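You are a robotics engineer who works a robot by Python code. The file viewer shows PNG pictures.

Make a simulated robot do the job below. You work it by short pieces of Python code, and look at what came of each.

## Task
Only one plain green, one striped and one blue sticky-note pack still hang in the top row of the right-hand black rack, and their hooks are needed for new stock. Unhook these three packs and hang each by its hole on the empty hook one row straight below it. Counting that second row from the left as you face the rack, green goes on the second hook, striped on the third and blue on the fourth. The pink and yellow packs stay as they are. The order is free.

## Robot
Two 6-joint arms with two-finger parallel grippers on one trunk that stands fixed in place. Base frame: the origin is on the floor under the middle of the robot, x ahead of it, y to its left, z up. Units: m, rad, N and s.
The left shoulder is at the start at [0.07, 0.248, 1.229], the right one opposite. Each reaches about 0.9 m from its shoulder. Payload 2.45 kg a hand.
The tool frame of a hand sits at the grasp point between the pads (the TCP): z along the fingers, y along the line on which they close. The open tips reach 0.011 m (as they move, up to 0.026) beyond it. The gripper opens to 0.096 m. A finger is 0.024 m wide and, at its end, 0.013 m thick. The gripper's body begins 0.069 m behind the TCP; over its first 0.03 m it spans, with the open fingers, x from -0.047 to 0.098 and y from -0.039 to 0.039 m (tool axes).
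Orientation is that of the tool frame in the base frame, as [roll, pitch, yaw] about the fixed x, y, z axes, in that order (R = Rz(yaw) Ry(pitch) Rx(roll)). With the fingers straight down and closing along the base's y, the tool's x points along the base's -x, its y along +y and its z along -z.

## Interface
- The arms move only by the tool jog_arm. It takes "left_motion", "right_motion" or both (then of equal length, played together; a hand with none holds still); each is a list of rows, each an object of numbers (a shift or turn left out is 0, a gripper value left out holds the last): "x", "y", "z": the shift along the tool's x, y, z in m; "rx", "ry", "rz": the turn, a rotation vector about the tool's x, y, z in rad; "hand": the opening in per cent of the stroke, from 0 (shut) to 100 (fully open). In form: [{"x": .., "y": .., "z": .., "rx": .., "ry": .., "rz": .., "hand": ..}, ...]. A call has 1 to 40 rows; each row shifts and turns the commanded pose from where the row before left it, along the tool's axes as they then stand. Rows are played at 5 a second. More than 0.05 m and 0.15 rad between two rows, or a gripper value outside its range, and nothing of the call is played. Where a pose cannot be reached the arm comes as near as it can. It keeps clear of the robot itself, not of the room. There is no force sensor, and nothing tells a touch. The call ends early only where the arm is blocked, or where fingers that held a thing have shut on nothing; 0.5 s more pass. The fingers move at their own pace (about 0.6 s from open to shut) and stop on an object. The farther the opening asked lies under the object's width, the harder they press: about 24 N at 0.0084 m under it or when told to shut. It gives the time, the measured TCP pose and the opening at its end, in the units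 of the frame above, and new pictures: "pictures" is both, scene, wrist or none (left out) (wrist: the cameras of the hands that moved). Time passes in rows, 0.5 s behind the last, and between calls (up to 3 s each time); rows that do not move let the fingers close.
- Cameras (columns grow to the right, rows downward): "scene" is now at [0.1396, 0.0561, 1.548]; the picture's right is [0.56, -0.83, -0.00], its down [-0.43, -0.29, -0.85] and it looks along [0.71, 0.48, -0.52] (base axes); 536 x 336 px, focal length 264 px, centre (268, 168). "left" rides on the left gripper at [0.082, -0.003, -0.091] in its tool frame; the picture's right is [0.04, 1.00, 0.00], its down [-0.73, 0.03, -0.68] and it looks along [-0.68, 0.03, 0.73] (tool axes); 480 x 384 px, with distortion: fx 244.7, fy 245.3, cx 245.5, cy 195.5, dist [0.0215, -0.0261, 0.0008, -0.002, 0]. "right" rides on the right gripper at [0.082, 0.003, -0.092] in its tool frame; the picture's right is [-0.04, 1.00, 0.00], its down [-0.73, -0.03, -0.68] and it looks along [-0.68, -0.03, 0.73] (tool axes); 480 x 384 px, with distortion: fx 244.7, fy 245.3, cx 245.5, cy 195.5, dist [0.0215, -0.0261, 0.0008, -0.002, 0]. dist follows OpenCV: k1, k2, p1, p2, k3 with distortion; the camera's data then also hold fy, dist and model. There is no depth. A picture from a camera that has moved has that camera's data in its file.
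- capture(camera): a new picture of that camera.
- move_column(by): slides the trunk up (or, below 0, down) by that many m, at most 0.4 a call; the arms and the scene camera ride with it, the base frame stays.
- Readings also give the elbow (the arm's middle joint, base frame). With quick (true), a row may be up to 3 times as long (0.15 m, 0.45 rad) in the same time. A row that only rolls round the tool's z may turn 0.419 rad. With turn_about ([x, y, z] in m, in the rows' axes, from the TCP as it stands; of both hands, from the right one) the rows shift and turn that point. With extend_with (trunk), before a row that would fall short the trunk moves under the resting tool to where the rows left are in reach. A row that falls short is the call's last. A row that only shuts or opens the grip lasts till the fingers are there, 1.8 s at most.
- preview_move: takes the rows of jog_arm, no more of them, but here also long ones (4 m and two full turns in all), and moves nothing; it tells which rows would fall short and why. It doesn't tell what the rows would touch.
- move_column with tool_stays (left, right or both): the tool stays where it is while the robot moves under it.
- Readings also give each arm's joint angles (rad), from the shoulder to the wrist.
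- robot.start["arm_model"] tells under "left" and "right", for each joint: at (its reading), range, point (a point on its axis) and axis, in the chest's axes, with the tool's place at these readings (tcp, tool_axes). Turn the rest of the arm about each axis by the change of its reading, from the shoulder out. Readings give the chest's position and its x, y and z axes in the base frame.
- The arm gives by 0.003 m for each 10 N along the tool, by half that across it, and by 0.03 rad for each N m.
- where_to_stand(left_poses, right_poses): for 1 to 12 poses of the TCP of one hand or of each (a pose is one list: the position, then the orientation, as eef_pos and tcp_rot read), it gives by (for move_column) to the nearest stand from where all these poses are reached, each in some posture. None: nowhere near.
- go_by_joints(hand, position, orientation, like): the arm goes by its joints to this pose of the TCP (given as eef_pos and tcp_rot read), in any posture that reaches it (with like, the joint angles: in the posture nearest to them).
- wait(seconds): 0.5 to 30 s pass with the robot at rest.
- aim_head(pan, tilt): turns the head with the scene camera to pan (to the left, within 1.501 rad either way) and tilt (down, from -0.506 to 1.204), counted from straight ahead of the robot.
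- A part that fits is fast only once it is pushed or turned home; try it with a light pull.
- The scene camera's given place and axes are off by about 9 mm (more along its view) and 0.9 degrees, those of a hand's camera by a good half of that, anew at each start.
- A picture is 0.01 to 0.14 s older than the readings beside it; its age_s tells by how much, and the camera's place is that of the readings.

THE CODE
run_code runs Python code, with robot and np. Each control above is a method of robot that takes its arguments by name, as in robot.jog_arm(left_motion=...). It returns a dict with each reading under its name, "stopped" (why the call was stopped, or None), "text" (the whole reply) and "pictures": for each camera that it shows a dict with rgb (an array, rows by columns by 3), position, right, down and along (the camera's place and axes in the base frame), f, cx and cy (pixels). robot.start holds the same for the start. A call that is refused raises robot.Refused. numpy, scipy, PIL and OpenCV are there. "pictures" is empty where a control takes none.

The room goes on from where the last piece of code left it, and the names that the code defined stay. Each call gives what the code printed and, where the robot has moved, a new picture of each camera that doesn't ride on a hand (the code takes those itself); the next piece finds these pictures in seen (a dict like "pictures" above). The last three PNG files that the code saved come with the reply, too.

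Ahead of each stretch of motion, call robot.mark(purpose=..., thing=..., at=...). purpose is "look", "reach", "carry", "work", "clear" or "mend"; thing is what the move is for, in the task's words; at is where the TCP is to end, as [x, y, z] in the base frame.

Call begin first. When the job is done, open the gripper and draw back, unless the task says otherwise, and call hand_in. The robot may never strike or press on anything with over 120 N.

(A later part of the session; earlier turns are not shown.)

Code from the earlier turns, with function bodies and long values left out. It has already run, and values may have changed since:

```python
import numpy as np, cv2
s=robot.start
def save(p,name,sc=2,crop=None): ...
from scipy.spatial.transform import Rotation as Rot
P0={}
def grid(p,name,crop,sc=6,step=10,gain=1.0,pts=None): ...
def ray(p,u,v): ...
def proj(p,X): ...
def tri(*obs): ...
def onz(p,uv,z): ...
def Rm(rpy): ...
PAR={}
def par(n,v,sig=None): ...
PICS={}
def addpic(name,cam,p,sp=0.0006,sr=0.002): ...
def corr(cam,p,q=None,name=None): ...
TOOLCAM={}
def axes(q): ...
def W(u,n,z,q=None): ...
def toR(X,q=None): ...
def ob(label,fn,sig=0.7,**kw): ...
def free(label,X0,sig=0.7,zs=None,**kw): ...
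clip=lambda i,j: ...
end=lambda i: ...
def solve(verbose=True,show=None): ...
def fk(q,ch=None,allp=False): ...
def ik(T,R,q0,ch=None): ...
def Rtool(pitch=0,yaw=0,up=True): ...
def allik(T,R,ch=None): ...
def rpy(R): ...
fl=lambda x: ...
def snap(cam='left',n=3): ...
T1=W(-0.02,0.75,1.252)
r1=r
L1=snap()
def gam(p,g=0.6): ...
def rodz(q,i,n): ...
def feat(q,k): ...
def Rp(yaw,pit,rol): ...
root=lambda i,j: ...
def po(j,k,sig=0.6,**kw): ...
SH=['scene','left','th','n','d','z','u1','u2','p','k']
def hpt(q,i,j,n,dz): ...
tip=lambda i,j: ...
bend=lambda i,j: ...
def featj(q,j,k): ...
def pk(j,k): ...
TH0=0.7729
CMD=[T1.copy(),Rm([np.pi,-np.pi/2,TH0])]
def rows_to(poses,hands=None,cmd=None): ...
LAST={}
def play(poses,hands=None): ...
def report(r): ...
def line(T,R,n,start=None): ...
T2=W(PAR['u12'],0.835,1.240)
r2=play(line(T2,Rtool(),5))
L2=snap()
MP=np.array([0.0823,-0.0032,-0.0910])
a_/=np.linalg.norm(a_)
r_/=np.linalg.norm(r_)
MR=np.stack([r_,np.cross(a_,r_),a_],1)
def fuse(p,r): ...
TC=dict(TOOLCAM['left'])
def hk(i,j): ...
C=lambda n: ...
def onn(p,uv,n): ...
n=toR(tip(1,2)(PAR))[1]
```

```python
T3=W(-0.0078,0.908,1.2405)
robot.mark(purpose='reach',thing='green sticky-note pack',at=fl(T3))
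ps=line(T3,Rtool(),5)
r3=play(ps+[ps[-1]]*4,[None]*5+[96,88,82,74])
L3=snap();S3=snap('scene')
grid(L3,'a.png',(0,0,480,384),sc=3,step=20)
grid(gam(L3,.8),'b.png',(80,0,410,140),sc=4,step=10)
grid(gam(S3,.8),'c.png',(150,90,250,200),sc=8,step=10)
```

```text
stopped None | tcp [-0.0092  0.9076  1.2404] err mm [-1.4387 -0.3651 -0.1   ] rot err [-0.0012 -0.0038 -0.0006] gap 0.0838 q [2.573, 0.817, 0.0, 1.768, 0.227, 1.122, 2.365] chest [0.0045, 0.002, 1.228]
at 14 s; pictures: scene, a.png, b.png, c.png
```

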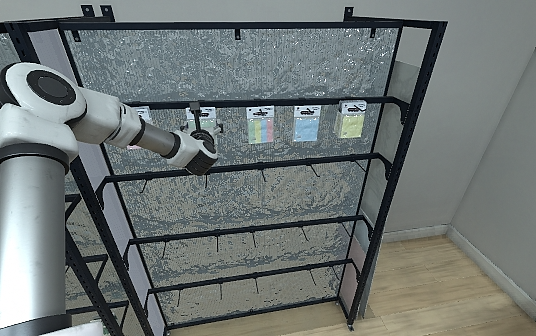

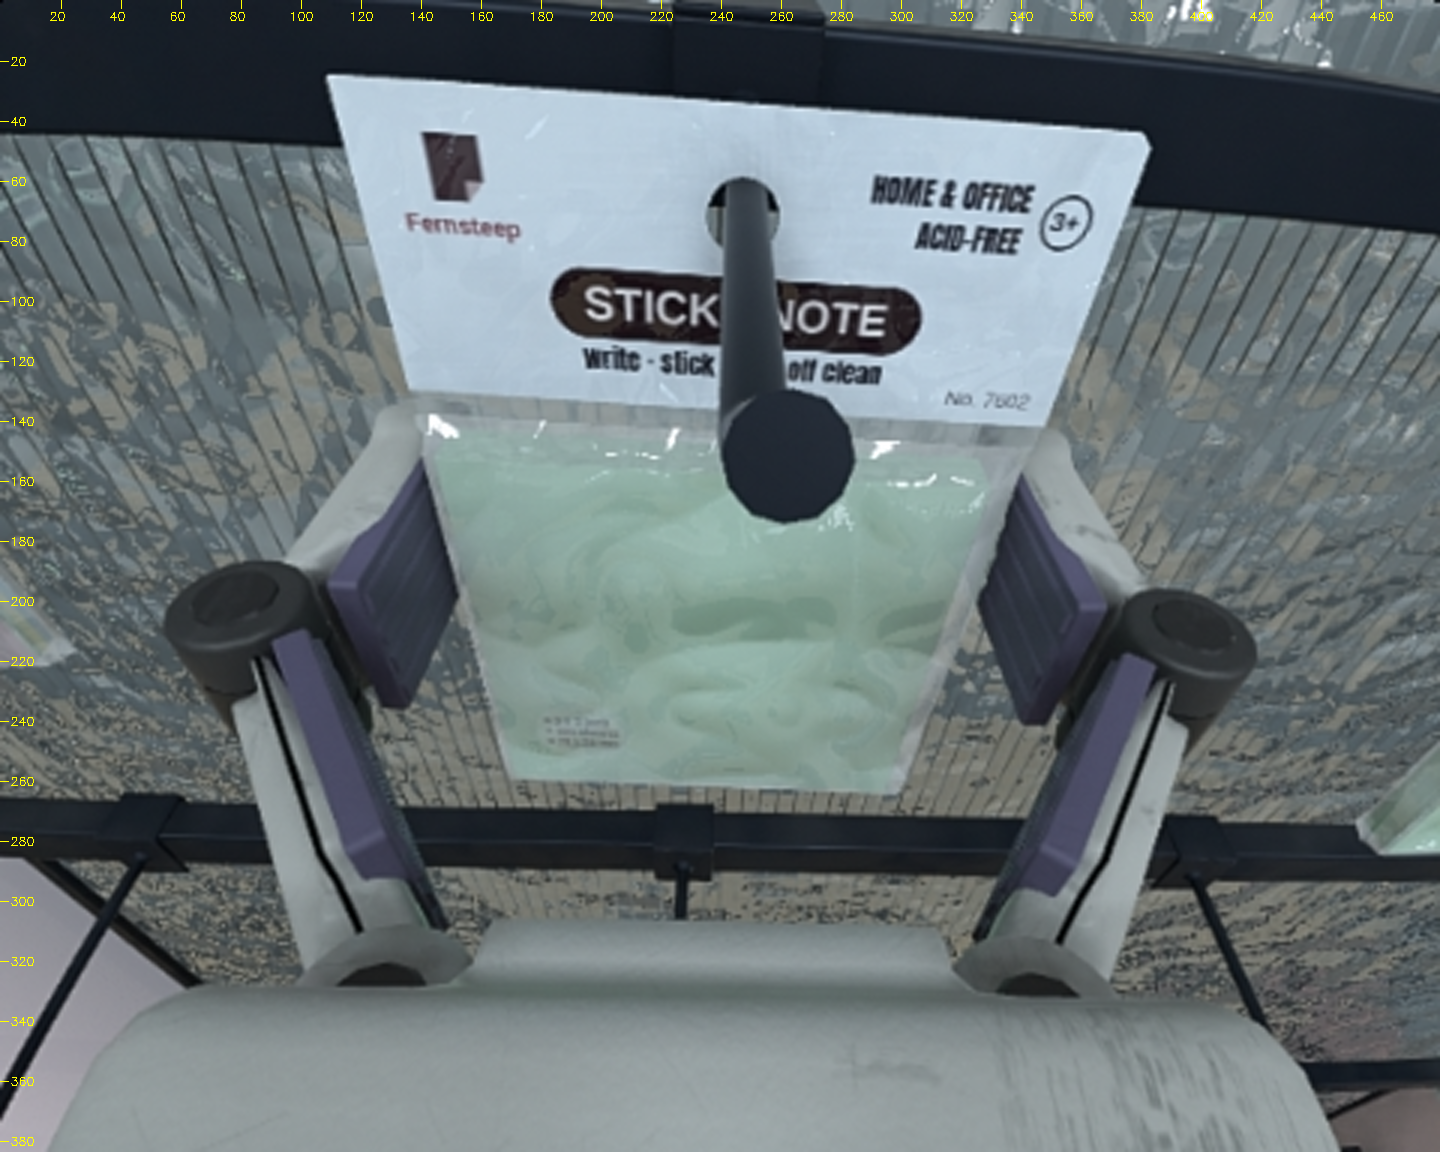

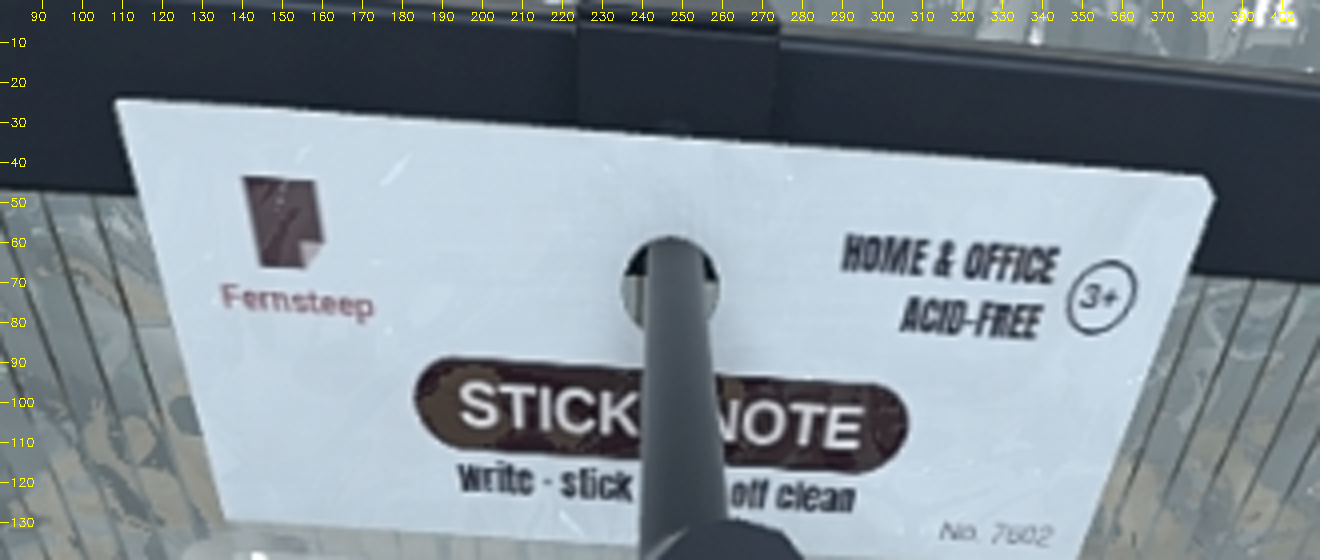

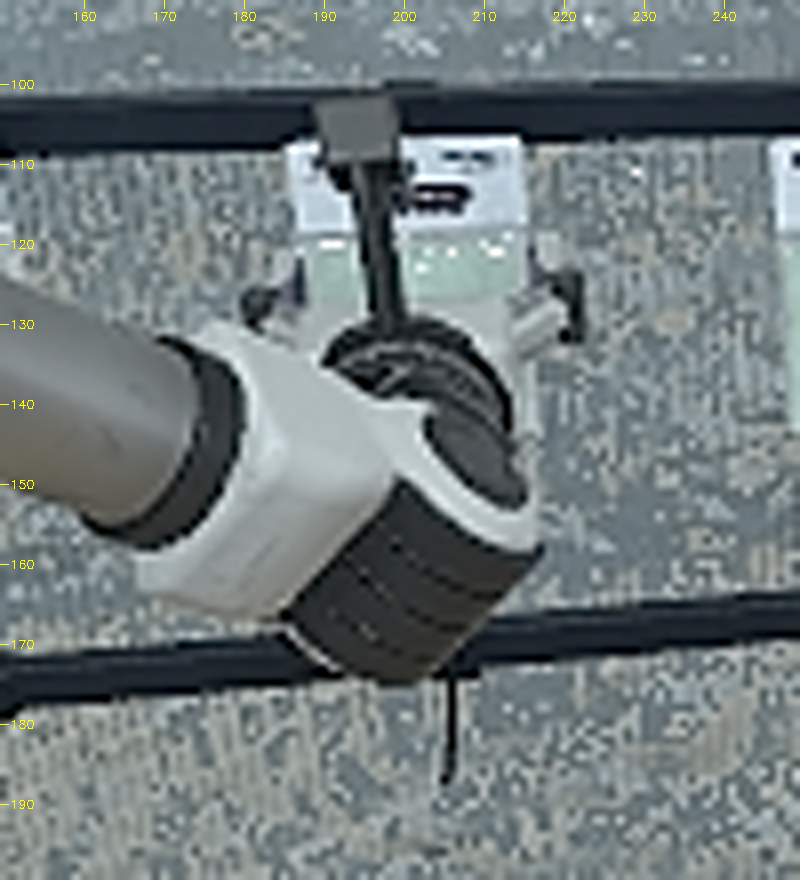

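```python
grid(gam(L3,.7),'a.png',(210,45,310,185),sc=8,step=10)
grid(gam(L3,.5),'b.png',(0,250,260,384),sc=5,step=10)
grid(gam(L3,.5),'c.png',(200,250,480,384),sc=5,step=10)
```

```text
at 14 s; pictures: a.png, b.png, c.png
```

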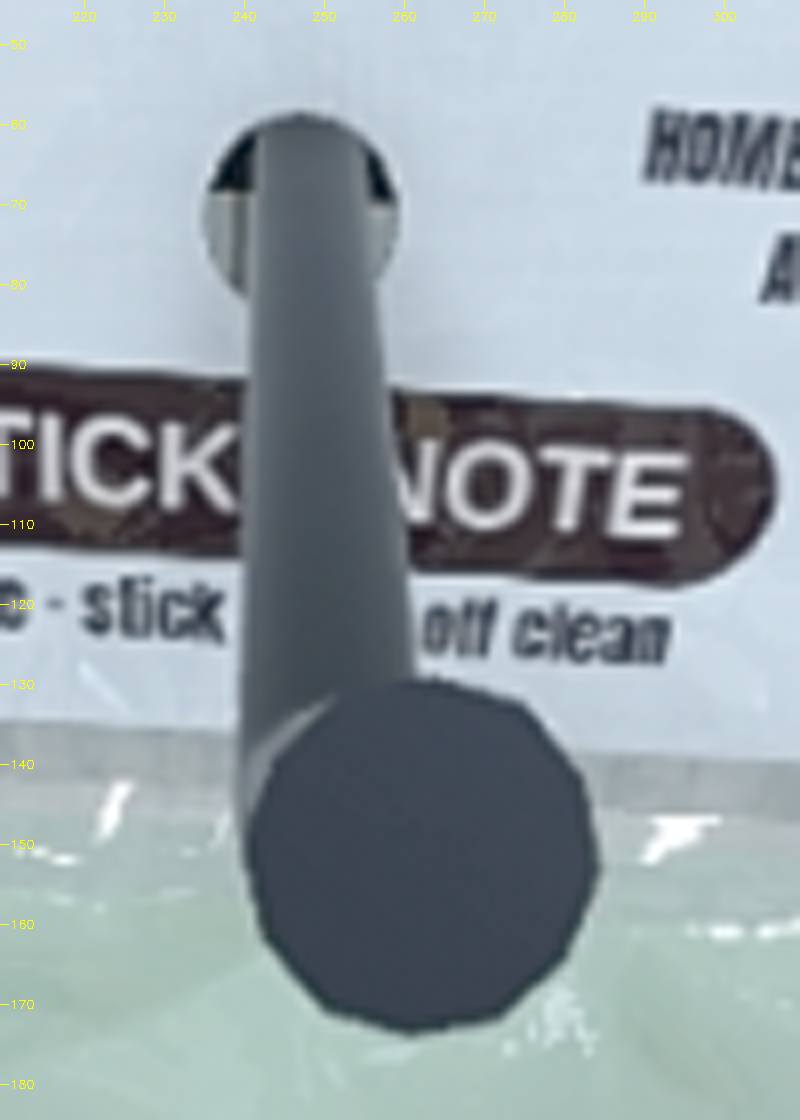

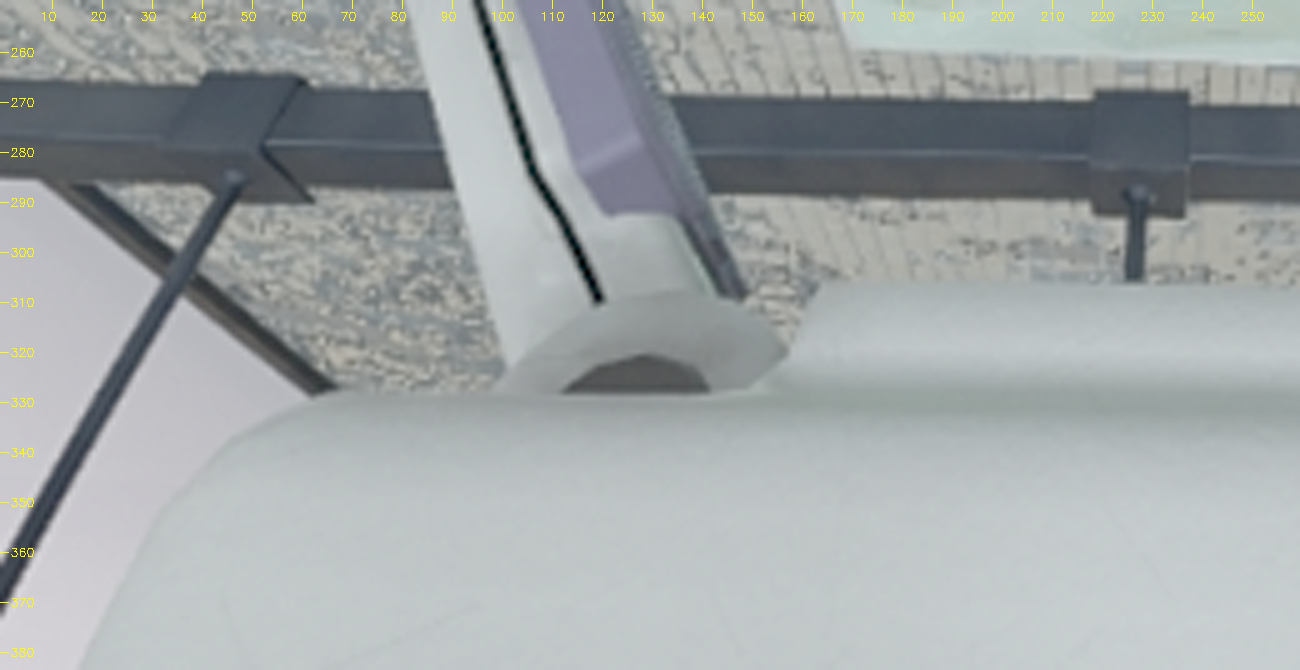

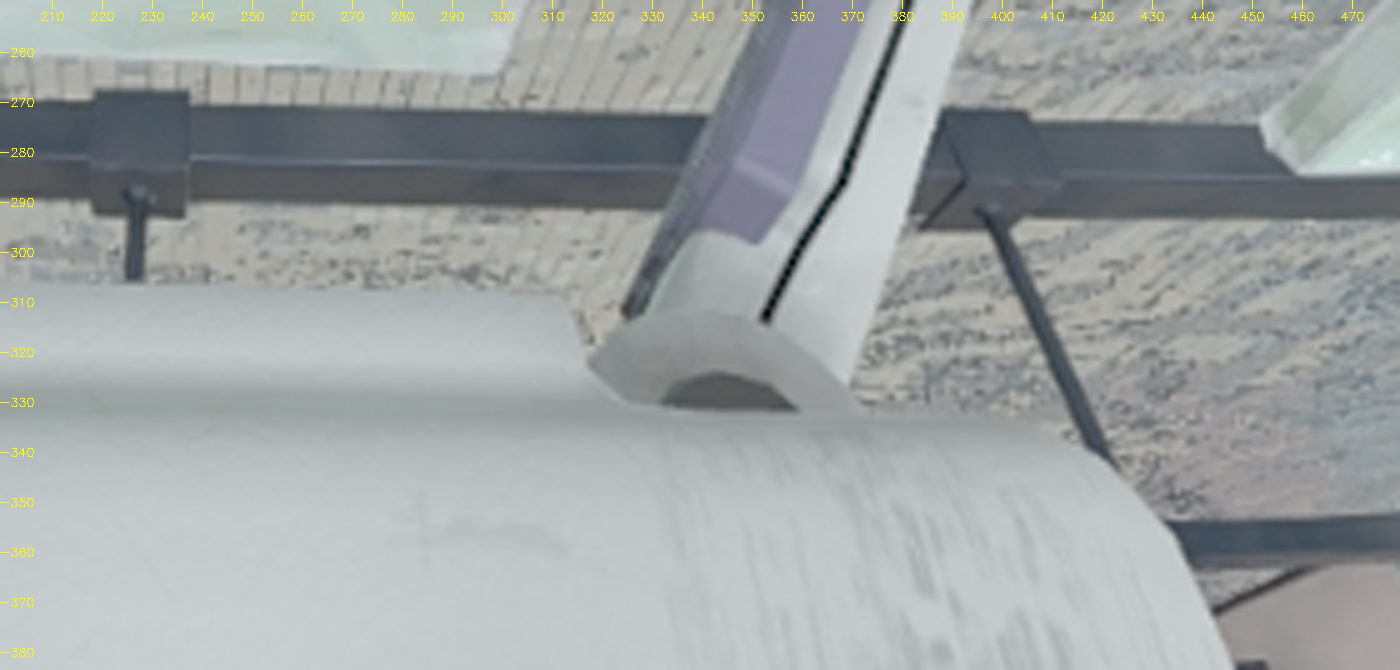

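```python
addpic('L3','left',fuse(L3,r3),0.0005,0.0015)
par('rr',0.0025,0.0005);par('kR',0.0042,0.001)
def side(fn,sg): return lambda q:fn(q)+sg*q['rr']*axes(q)[0]
cnt=[0]
def rodpt(i,j,n0):
    cnt[0]+=1;nm=f'x_rod{cnt[0]}';par(nm,n0,0.2)
    return lambda q:hpt(q,i,j,q[nm],rodz(q,i,q[nm])-q[f'z{i}'])
ob('t12',tip(1,2),0.5,L3=(262.4,151.5));ob('tl',side(tip(1,2),-1),0.4,L3=(240.3,150.7),L2=(241.6,27.6));ob('tr',side(tip(1,2),1),0.4,L3=(284.5,152.3),L2=(255.2,28.2))
ob('b12',bend(1,2),1.5,L3=(251.5,144))
for n0,l,r_ in [(0.905,(241.3,69.7),(255.3,70.3)),(0.875,(239.4,127.6),(261.5,128.4))]:
    f=rodpt(1,2,n0);ob('rl',side(f,-1),0.4,L3=l);ob('rr',side(f,1),0.4,L3=r_)
ob('r21',root(2,1),L3=(46,286));ob('c21',clip(2,1),1,L3=(47.5,277.3));ob('r22',root(2,2),L3=(227,288.7));ob('c22',clip(2,2),L3=(227.4,280.1));ob('r23',root(2,3),L3=(397,291.7));ob('c23',clip(2,3),1,L3=(395,283.5))
ob('rod21',rodpt(2,1,0.87),L3=(2,362));ob('rod23',rodpt(2,3,0.9),L3=(419,338));ob('rod22',rodpt(2,2,0.86),0.4,L2=(226.7,300))
RT2=np.array([[0,0,1],[1,0,0],[0,1,0]],float)  # pack (right,into,up) -> tool (x up,y right,z into)
def held(tag,j):
    for k,v,sg in[('x',.045,.02),('y',0,.005),('z',.003,.01),('yaw',0,.1),('pit',0,.1),('rol',0,.03)]: par(f'g{tag}{k}',v,sg)
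    return lambda k:(lambda q:np.array([q[f'g{tag}x'],q[f'g{tag}y'],q[f'g{tag}z']])+RT2@Rp(q[f'g{tag}yaw'],q[f'g{tag}pit'],q[f'g{tag}rol'])@(featj(q,j,k) if k not in('HL','HR') else np.array([q['kR']*(1 if k=='HR' else -1),0,0])))
hG=held('G',2)
for k,uv,sg in [('TL',(108.2,24),.6),('TR',(385,43.2),.8),('CL',(136,129.2),.6),('CR',(347.3,141.7),.6),('LG',(150.8,55.5),.6),('CI',(354.7,73.7),.6),('H',(247.1,71.7),.4),('HL',(234.8,71),.4),('HR',(259.4,72.4),.4),('BL',(168.5,259),1),('BR',(300,264.3),1)]: ob('held'+k,hG(k),sg,LT=uv)
solve(show=['left','th','n','dz','dl1','dl2','z','u1','u2','k','gG','rr','hp12','hy12'])
def toolpose(name):
    c=C(name);t=C('LT');A=np.stack([c['right'],c['down'],c['along']],1);B=np.stack([t['right'],t['down'],t['along']],1)
    R=A@B.T;return c['position']-R@t['position'],R
Tt,Rt=toolpose('L3');print('tcp',toR(Tt),'cmd',toR(CMD[0]),'hole',toR(Tt+Rt@hG('H')(PAR)))
print(hk(1,2));print(hk(2,2));print(np.cross(Rtool()[:,2],Rtool()[:,0])@axes(PAR)[0])
```

```text
cost 73.48560225084793 rms 0.4509125912663999
left_t0=0.0021±0.0002; left_r0=-0.0041±0.0019; left_t1=0.0068±0.0006; left_r1=0.0004±0.0015; left_t2=0.0078±0.0011; left_r2=-0.0050±0.0020; th=0.7865±0.0025; nbar=0.9553±0.0018; ntip=0.8462±0.0027; nbend=0.8644±0.0028; dztip=0.0069±0.0009; dzbend=-0.0033±0.0009; z1=1.2905±0.0013; u11=-0.1700±1.0000; u12=-0.0061±0.0021; u13=0.1681±0.0022; u14=0.3138±0.0030; u15=0.5500±1.0000; z2=1.0519±0.0018; u21=-0.2138±0.0030; u22=-0.0168±0.0023; u23=0.1777±0.0025; u24=0.3633±0.0028; u25=0.5439±0.0036; z3=0.7399±0.0031; z4=0.4384±0.0048; kw=0.0859±0.0008; kt=0.0109±0.0002; kb=0.0240±0.0003; kpw=0.0813±0.0010; kf=0.0050±0.0013; kp=0.1082±0.0013; kdrop=0.0019±0.0004; klx=-0.0316±0.0004; klz=0.0028±0.0002; kcx=0.0367±0.0004; kcz=0.0017±0.0002; khx=0.0001±0.0002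; nroot=0.9469±0.0017; dzroot=-0.0024±0.0010; dl12=0.0068±0.0025; hy12=0.0035±0.0022; hp12=0.0139±0.0077; dl13=-0.0000±0.0080; dl14=-0.0000±0.0080; dl21=0.0011±0.0024; dl22=0.0090±0.0025; dl23=0.0066±0.0024; dl24=0.0061±0.0027; dl25=0.0064±0.0029; rr=0.0023±0.0001; kR=0.0042±0.0001; gGx=0.0460±0.0007; gGy=0.0007±0.0002; gGz=-0.0004±0.0014; gGyaw=-0.0020±0.0082; gGpit=-0.0090±0.0109; gGrol=0.0175±0.0035
tcp [-0.0068  0.9078  1.2404] cmd [-0.006   0.908   1.2405] hole [-0.0062  0.9075  1.2863]
('tip', array([-0.0057,  0.8394,  1.2989]), 'bend', array([-0.0058,  0.8576,  1.2885]), 'root', array([-0.0061,  0.9469,  1.2881]))
('tip', array([-0.0168,  0.8372,  1.0588]), 'bend', array([-0.0168,  0.8554,  1.0486]), 'root', array([-0.0168,  0.9469,  1.0495]))
1.0
at 14 s; pictures: none, as the robot has not moved
```

```python
from scipy.interpolate import CubicSpline,PchipInterpolator
def hp(hole,u,n,z,pitch=0):
    R=Rtool(pitch);return (W(u,n,z)-R@hole,R)
PIT=np.radians(14)
def off_path(hole,j,n0,off=np.zeros(3)):
    t=toR(tip(1,j)(PAR))+off;b=toR(bend(1,j)(PAR))+off;d=(t-b)/np.linalg.norm(t-b)
    pts=[[b[0],n0-0.003,b[2]-0.0006]]
    m=max(1,int(round((n0-0.003-b[1]-0.006)/0.012)))
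    for k in range(1,m+1): pts.append([b[0],n0-0.003+(b[1]+0.006-n0+0.003)*k/m,b[2]])
    pts+=[b+[0,-0.001,0.0010],b+d*0.008,b+d*0.015,b+d*0.023,b+d*0.033]
    return np.array(pts)
def pre_pt(j,so=0.025):
    t=toR(tip(2,j)(PAR));b=toR(bend(2,j)(PAR));d=(t-b)/np.linalg.norm(t-b);return t+d*so,d
def down_path(A,j,n=13):
    B,d=pre_pt(j)
    c=np.array([A,A+np.array([0,-0.055,0.012]),B+np.array([0,-0.045,0.05]),B])
    tt=np.linspace(0,1,400)[:,None];cur=(1-tt)**3*c[0]+3*(1-tt)**2*tt*c[1]+3*(1-tt)*tt**2*c[2]+tt**3*c[3]
    sl=np.r_[0,np.cumsum(np.linalg.norm(np.diff(cur,axis=0),axis=1))]
    w=np.sin(np.linspace(0.5,np.pi-0.15,n));a=np.cumsum(w)/w.sum()
    return np.array([[np.interp(x*sl[-1],sl,cur[:,i]) for i in range(3)] for x in a]),a
holeG=hG('H')(PAR)
P1=off_path(holeG,2,0.9075);P2,a=down_path(P1[-1],2)
print(P1,P2)
poses=[hp(holeG,*p) for p in P1]+[hp(holeG,*p,PIT*x) for p,x in zip(P2,a)]
q=np.array(r3['left_joint angles'])
for T,R in poses[::2]+[hp(holeG,-0.017,0.855,1.049,PIT),hp(holeG,-0.017,0.895,1.047,0),hp(holeG,-0.017,0.8,1.047,0)]:
    q,e=ik(T,R,q);print(toR(T),q,round(e,4))
print(robot.preview_move(left_motion=rows_to(poses+[hp(holeG,-0.017,0.855,1.049,PIT),hp(holeG,-0.017,0.895,1.047,0),hp(holeG,-0.017,0.8,1.047,0)]))['text'])
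```

```text
[[-0.0058  0.9045  1.2879]
 [-0.0058  0.8909  1.2885]
 [-0.0058  0.8772  1.2885]
 [-0.0058  0.8636  1.2885]
 [-0.0058  0.8566  1.2895]
 [-0.0058  0.8507  1.2925]
 [-0.0057  0.8446  1.2959]
 [-0.0057  0.8376  1.2999]
 [-0.0057  0.829   1.3049]] [[-0.0059  0.8158  1.3035]
 [-0.0068  0.8028  1.2911]
 [-0.008   0.7938  1.2708]
 [-0.0094  0.7881  1.2461]
 [-0.0109  0.7851  1.219 ]
 [-0.0123  0.7844  1.1909]
 [-0.0136  0.786   1.1633]
 [-0.0148  0.7894  1.1374]
 [-0.0157  0.7945  1.1147]
 [-0.0164  0.8007  1.096 ]
 [-0.0167  0.8072  1.0825]
 [-0.0168  0.8127  1.0743]
 [-0.0169  0.8153  1.071 ]]
[-0.0065  0.9049  1.2419] [2.5573 0.8106 0.     1.7606 0.2299 1.125  2.3754] 0.0
[-0.0065  0.8776  1.2425] [2.61   0.8319 0.     1.8671 0.2294 1.2035 2.3478] 0.0
[-0.0065  0.857   1.2435] [2.6473 0.8458 0.     1.9441 0.2318 1.2612 2.3286] 0.0
[-0.0064  0.845   1.25  ] [2.6823 0.8515 0.     1.9869 0.243  1.2866 2.3066] 0.0
[-0.0064  0.8294  1.2589] [2.7278 0.8561 0.     2.0406 0.2607 1.3178 2.2796] 0.0
[-0.0075  0.8018  1.2451] [2.747  0.8718 0.     2.1383 0.2769 1.386  2.2776] 0.0
[-0.0101  0.7851  1.2002] [2.6667 0.8903 0.     2.1966 0.2497 1.4509 2.3412] 0.0
[-0.013   0.7791  1.1453] [2.5305 0.8855 0.     2.2003 0.2158 1.4798 2.4447] 0.0
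[-0.0155  0.7817  1.0921] [2.3817 0.8554 0.     2.1566 0.1942 1.4679 2.5612] 0.0
[-0.0171  0.7912  1.0511] [2.2628 0.8196 0.     2.0862 0.1873 1.4245 2.6534] 0.0
[-0.0175  0.8021  1.0295] [2.2001 0.7979 0.     2.0256 0.1881 1.3773 2.6984] 0.0
[-0.0177  0.8443  1.0043] [2.0952 0.7597 0.     1.8455 0.1831 1.2549 2.7617] 0.0
[-0.0177  0.8954  1.001 ] [1.8826 0.6798 0.     1.5843 0.1312 1.3658 2.9191] 0.0
[-0.0177  0.8004  1.001 ] [1.9319 0.6732 0.     1.9214 0.1428 1.6655 2.9308] 0.0
every row is in reach
at 14 s; pictures: scene
```

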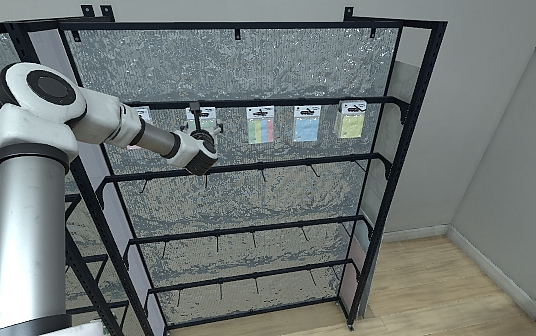

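```python
robot.mark(purpose='carry',thing='green sticky-note pack',at=fl(poses[-1][0]))
r4=play(poses)
L4=snap();S4=snap('scene')
grid(L4,'a.png',(0,0,480,384),sc=3,step=20)
c4=corr('left',fuse(L4,r4))
pp=proj(c4,[tip(2,2)(PAR),bend(2,2)(PAR),root(2,2)(PAR)]);print(pp)
grid(gam(L4,.6),'b.png',(200,0,300,110),sc=10,step=10,pts=pp)
```

```text
stopped None | tcp [-0.0172  0.8053  1.0278] err mm [0.3708 0.6492 1.4752] rot err [-0.0035 -0.0004  0.0035] gap 0.0838 q [2.211, 0.805, 0.0, 2.033, 0.185, 1.377, 2.688] chest [0.0046, 0.0018, 1.228]
[[245.1631  74.0155]
 [244.7523  72.7781]
 [246.0667  -1.6328]]
at 19 s; pictures: scene, a.png, b.png
```

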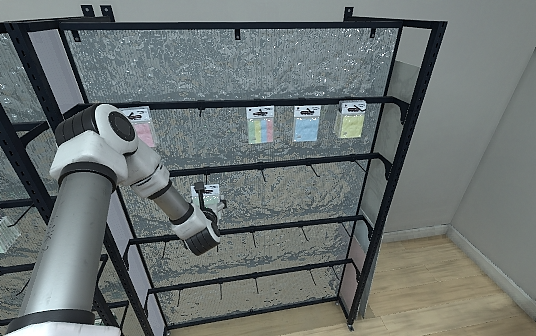

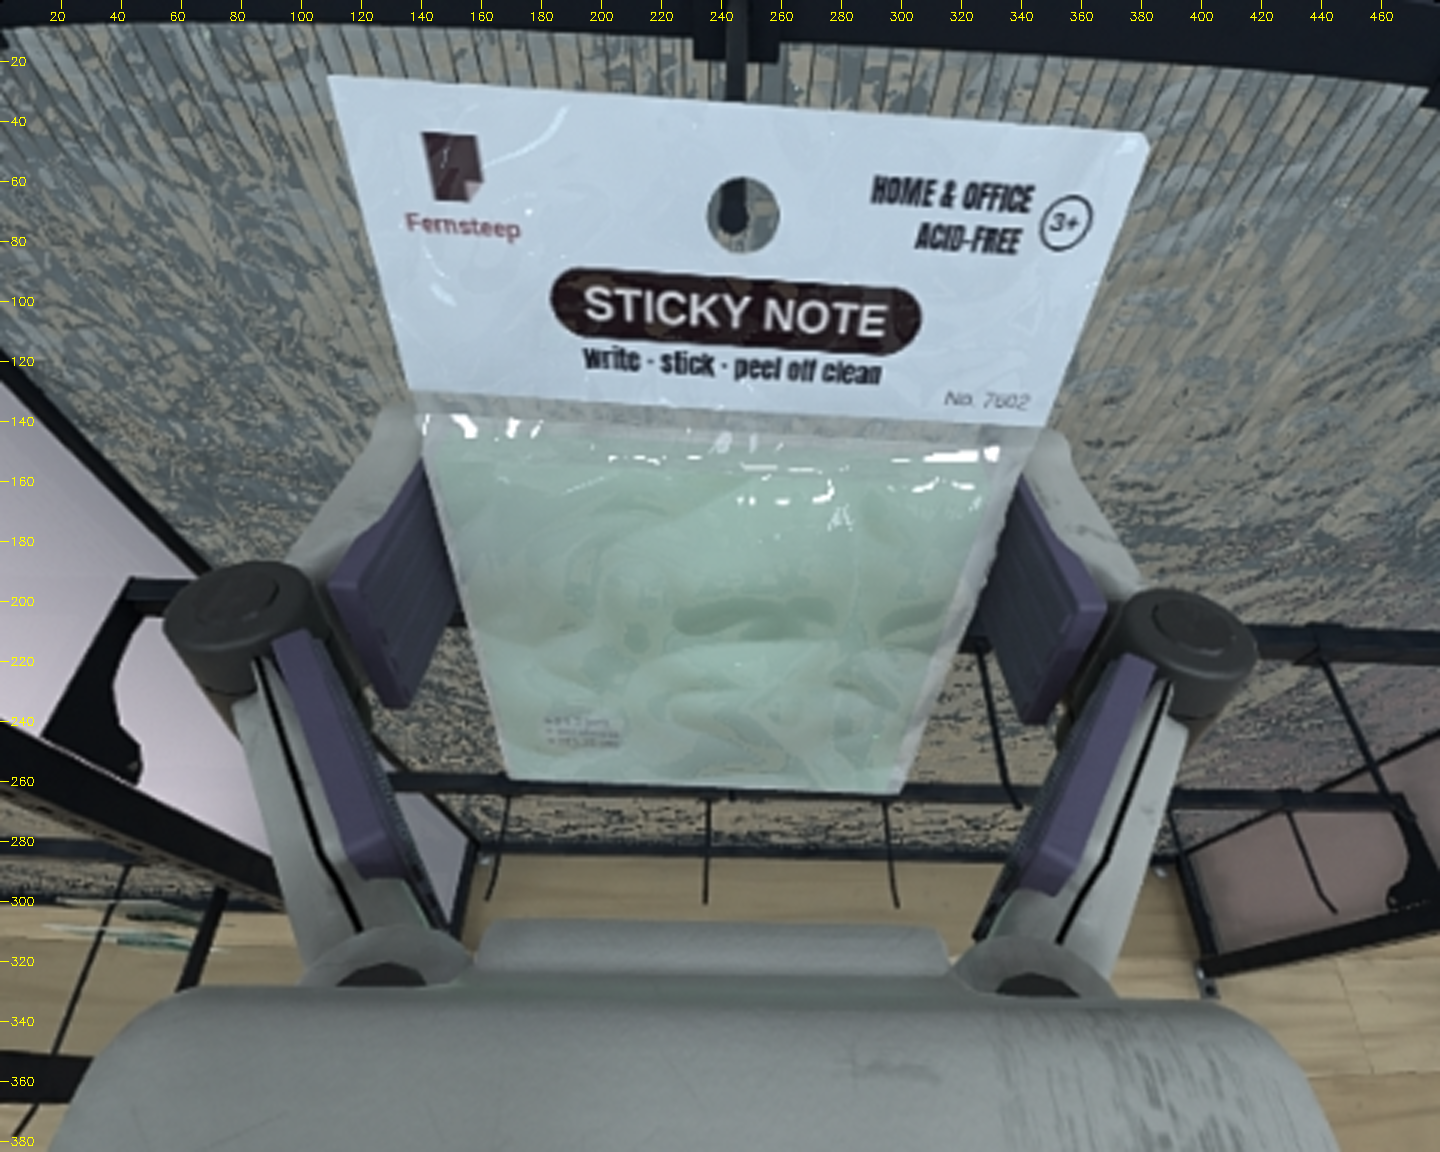

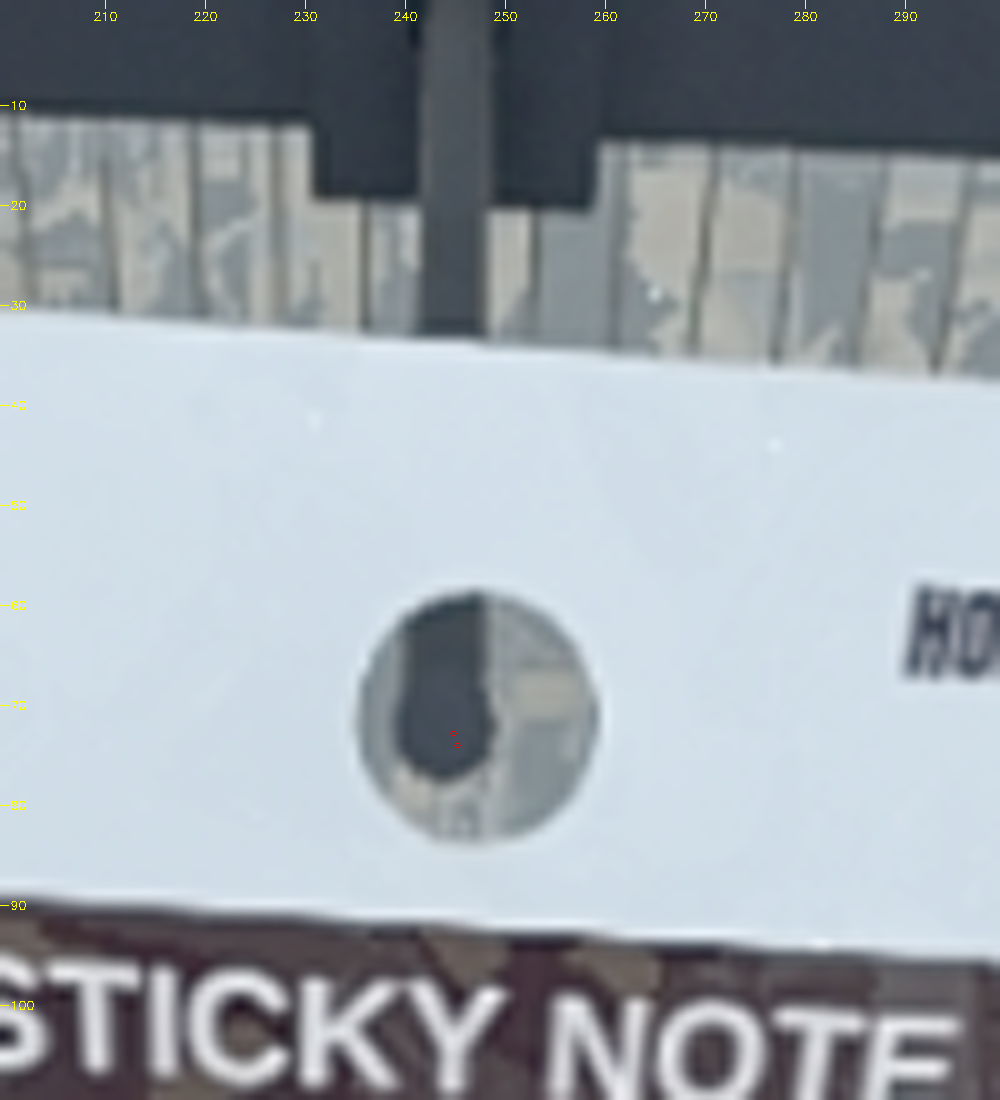

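```python
addpic('L4','left',fuse(L4,r4),0.0005,0.0015)
ob('t22',tip(2,2),0.4,L4=(243.9,72.2));ob('tl',side(tip(2,2),-1),0.4,L4=(238.9,72));ob('tr',side(tip(2,2),1),0.4,L4=(248.9,72.4));ob('rod22',rodpt(2,2,0.92),0.4,L4=(245.0,22))
solve(show=['th','n','dz','dl12','dl2','z1','z2','u1','u2','gG','rr'])
def offs(name,hole):
    Tt,Rt=toolpose(name);act=toR(Tt+Rt@hole);cmd=toR(CMD[0]+CMD[1]@hole);print('hole actual',act,'cmd',cmd,'off mm',1000*(act-cmd));return act-cmd
holeG=hG('H')(PAR);o4=offs('L4',holeG);print(hk(2,2),pre_pt(2))
```

```text
cost 74.23484163131272 rms 0.4451573227194788
th=0.7860±0.0024; nbar=0.9553±0.0016; ntip=0.8462±0.0027; nbend=0.8643±0.0027; dztip=0.0070±0.0009; dzbend=-0.0032±0.0009; z1=1.2906±0.0013; u11=-0.1700±1.0000; u12=-0.0066±0.0020; u13=0.1675±0.0021; u14=0.3129±0.0029; u15=0.5500±1.0000; z2=1.0522±0.0015; u21=-0.2143±0.0026; u22=-0.0174±0.0021; u23=0.1768±0.0023; u24=0.3623±0.0026; u25=0.5426±0.0033; nroot=0.9469±0.0016; dzroot=-0.0024±0.0010; dl12=0.0070±0.0025; dl21=0.0011±0.0024; dl22=0.0087±0.0025; dl23=0.0065±0.0024; dl24=0.0062±0.0027; dl25=0.0064±0.0029; rr=0.0022±0.0001; gGx=0.0460±0.0007; gGy=0.0007±0.0002; gGz=-0.0004±0.0014; gGyaw=-0.0025±0.0082; gGpit=-0.0088±0.0109; gGrol=0.0178±0.0034
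hole actual [-0.0167  0.8156  1.0723] cmd [-0.0173  0.8153  1.071 ] off mm [0.571  0.2757 1.2658]
('tip', array([-0.0176,  0.8375,  1.0592]), 'bend', array([-0.0176,  0.8556,  1.049 ]), 'root', array([-0.0174,  0.9469,  1.0497])) (array([-0.0177,  0.8157,  1.0714]), array([-0.0016, -0.8725,  0.4886]))
at 19 s; pictures: none, as the robot has not moved
```

```python
def on_path(hole,j,off,depth=0.036):
    t=toR(tip(2,j)(PAR))-off;b=toR(bend(2,j)(PAR))-off;d=(t-b)/np.linalg.norm(t-b)
    pts=[(t+d*0.018,1),(t+d*0.009,1),(t+d*0.002,1),(t-d*0.005,1),(t-d*0.013,1),(b+[0,0.001,0.0005],0.95)]
    for a,pp,dz in[(0.27,0.75,0),(0.52,0.5,0),(0.76,0.25,-0.0002),(0.93,0.07,-0.0005),(1,0,-0.0008)]: pts.append((b+[0,depth*a,dz],pp))
    return [hp(hole,*p,PIT*x) for p,x in pts]
poses=on_path(holeG,2,0.8*o4)
robot.mark(purpose='carry',thing='green sticky-note pack',at=fl(poses[-1][0]))
r5=play(poses)
L5=snap()
grid(L5,'a.png',(0,0,480,384),sc=3,step=20)
```

```text
stopped None | tcp [-0.0185  0.8911  1.0013] err mm [ 0.3216 -0.7189  0.0449] rot err [-0.0035  0.0001 -0.0018] gap 0.0838 q [1.909, 0.693, 0.0, 1.632, 0.117, 1.396, 2.909] chest [0.0046, 0.002, 1.228]
at 21 s; pictures: scene, a.png
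```

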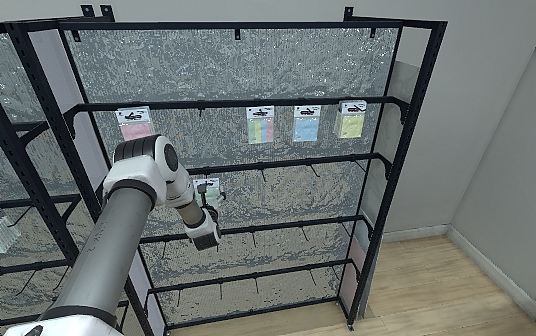

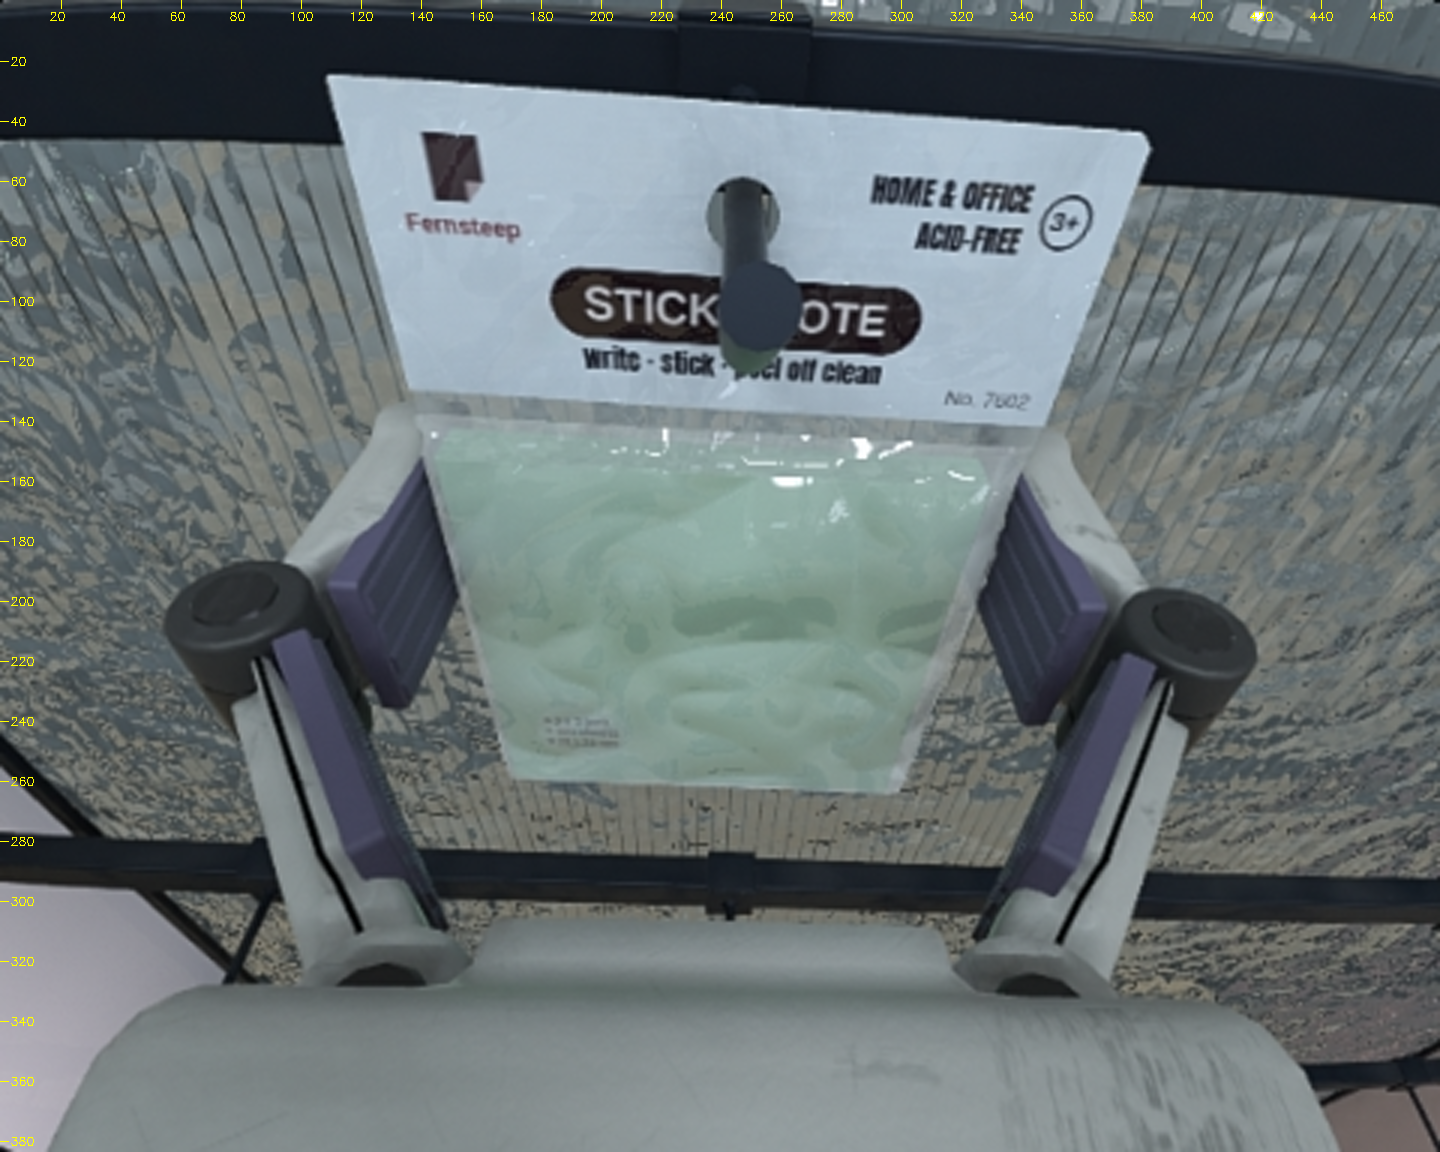

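```python
def bez(c,n,w0=0.5,w1=0.15):
    c=np.array(c);tt=np.linspace(0,1,400)[:,None];cur=(1-tt)**3*c[0]+3*(1-tt)**2*tt*c[1]+3*(1-tt)*tt**2*c[2]+tt**3*c[3]
    sl=np.r_[0,np.cumsum(np.linalg.norm(np.diff(cur,axis=0),axis=1))]
    w=np.sin(np.linspace(w0,np.pi-w1,n));a=np.cumsum(w)/w.sum()
    return np.array([[np.interp(x*sl[-1],sl,cur[:,i]) for i in range(3)] for x in a]),a
def release_and_go(B,n=12):
    A=toR(CMD[0]);R=Rtool()
    pts=[A,A,A+[0,-0.006,0],A+[0,-0.022,0],A+[0,-0.045,0]]
    P,a=bez([pts[-1],pts[-1]+[0,-0.09,0.02],B+np.array([-0.04,-0.05,-0.03]),B],n,0.6)
    return [(W(*p),R) for p in pts+list(P)],[90,100]+[None]*(3+n)
poses,hands=release_and_go(np.array([PAR['u13'],0.81,1.243]))
q=np.array(r5['left_joint angles'])
for T,R in poses:
    q,e=ik(T,R,q);print(toR(T),q,round(e,4))
print(robot.preview_move(left_motion=rows_to(poses,hands))['text'])
```

```text
[-0.0188  0.8918  1.0013] [1.8874 0.6828 0.     1.5996 0.128  1.3775 2.9176] 0.0
[-0.0188  0.8918  1.0013] [1.8874 0.6828 0.     1.5996 0.128  1.3775 2.9176] 0.0
[-0.0188  0.8858  1.0013] [1.8932 0.6841 0.     1.6231 0.1271 1.3968 2.9163] 0.0
[-0.0188  0.8698  1.0013] [1.9067 0.6866 0.     1.684  0.1257 1.448  2.914 ] 0.0
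[-0.0188  0.8468  1.0013] [1.9212 0.6873 0.     1.7673 0.1264 1.5206 2.9139] 0.0
[-0.016   0.8266  1.0094] [1.9542 0.6872 0.     1.8502 0.1317 1.5802 2.9012] 0.0
[-0.0058  0.8067  1.0272] [2.0082 0.6687 0.     1.9381 0.1594 1.6294 2.8819] 0.0
[0.0109 0.7916 1.0523] [2.0756 0.6261 0.     2.0098 0.2133 1.6508 2.8648] 0.0
[0.0317 0.7817 1.0815] [2.1482 0.5617 0.     2.0564 0.2882 1.6395 2.854 ] 0.0
[0.0549 0.7764 1.1126] [2.2198 0.4829 0.     2.0751 0.3741 1.5965 2.8455] 0.0
[0.0788 0.7752 1.1434] [2.2847 0.4008 0.     2.0664 0.4596 1.5288 2.8319] 0.0
[0.1021 0.7774 1.1722] [2.3379 0.3259 0.     2.034  0.5368 1.4482 2.8083] 0.0
[0.1234 0.7826 1.1975] [2.3757 0.2656 0.     1.9842 0.6016 1.3674 2.7747] 0.0
[0.1415 0.79   1.2179] [2.3971 0.2231 0.     1.9253 0.6521 1.2964 2.7359] 0.0
[0.1553 0.7984 1.2322] [2.4041 0.1981 0.     1.8673 0.6872 1.2414 2.6991] 0.0
[0.1641 0.8061 1.2403] [2.402  0.1872 0.     1.8216 0.7068 1.2059 2.6721] 0.0
[0.1675 0.81   1.243 ] [2.3988 0.1845 0.     1.8005 0.7135 1.1914 2.6605] 0.0
every row is in reach
at 21 s; pictures: scene
```

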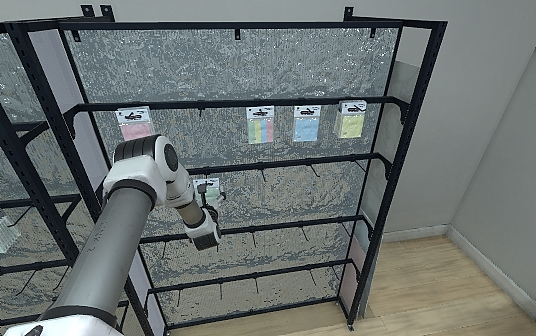

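```python
def release(thing,nb=0.812,dz=0.008):
    A=toR(CMD[0]);B=W(A[0],nb,A[2]+dz)
    robot.mark(purpose='clear',thing=thing,at=fl(B))
    ps=[tuple(CMD)]*2+line(B,Rtool(),5)
    return play(ps,[90,100]+[None]*5)
def reach_next(thing,B,n=12):
    A=toR(CMD[0]);B=np.array(B)
    P,a=bez([A,A+[0.02,-0.03,0.07],B+np.array([-0.04,-0.04,-0.03]),B],n,0.35)
    robot.mark(purpose='reach',thing=thing,at=fl(W(*B)))
    return play([(W(*p),Rtool()) for p in P])
r6=release('green sticky-note pack');L6=snap(n=1)
r7=reach_next('striped sticky-note pack',[PAR['u13'],0.81,1.243])
L7=snap();S7=snap('scene')
grid(L6,'c.png',(0,0,480,384),sc=2,step=20)
c7=corr('left',fuse(L7,r7))
pp=proj(c7,[f(PAR) for f in [tip(2,3),bend(2,3),root(2,3),tip(1,3),bend(1,3)]+[pk(3,k) for k in['TL','TR','CL','CR','BL','BR','LG','CI','H']]]);print(pp)
grid(gam(L7,.8),'a.png',(0,0,480,384),sc=3,step=20,pts=pp)
grid(gam(L7,.8),'b.png',(150,0,350,110),sc=7,step=10)
```

```text
stopped None | tcp [-0.0193  0.812   1.0101] err mm [-0.5002 -0.0185  0.8449] rot err [-0.0015 -0.0028 -0.0025] gap 0.096 q [1.979, 0.707, 0.0, 1.925, 0.113, 1.637, 2.89] chest [0.0044, 0.0017, 1.228]
stopped None | tcp [0.1681 0.8086 1.2435] err mm [ 0.6141 -1.3751  0.5   ] rot err [-0.0005 -0.0018 -0.0021] gap 0.096 q [2.419, 0.182, 0.0, 1.82, 0.716, 1.194, 2.663] chest [0.0048, 0.0013, 1.2288]
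[[243.7707 294.1796]
 [243.4825 282.7566]
 [243.858  223.0861]
 [244.3133  30.7193]
 [243.6704  46.4225]
 [171.6001  12.8485]
 [316.3782  16.3988]
 [181.5145  76.5914]
 [305.4024  79.2585]
 [198.4669 177.7283]
 [286.4734 179.1386]
 [192.4467  29.6773]
 [302.8932  34.5323]
 [243.8772  36.3913]]
at 28 s; pictures: scene, c.png, a.png, b.png
```

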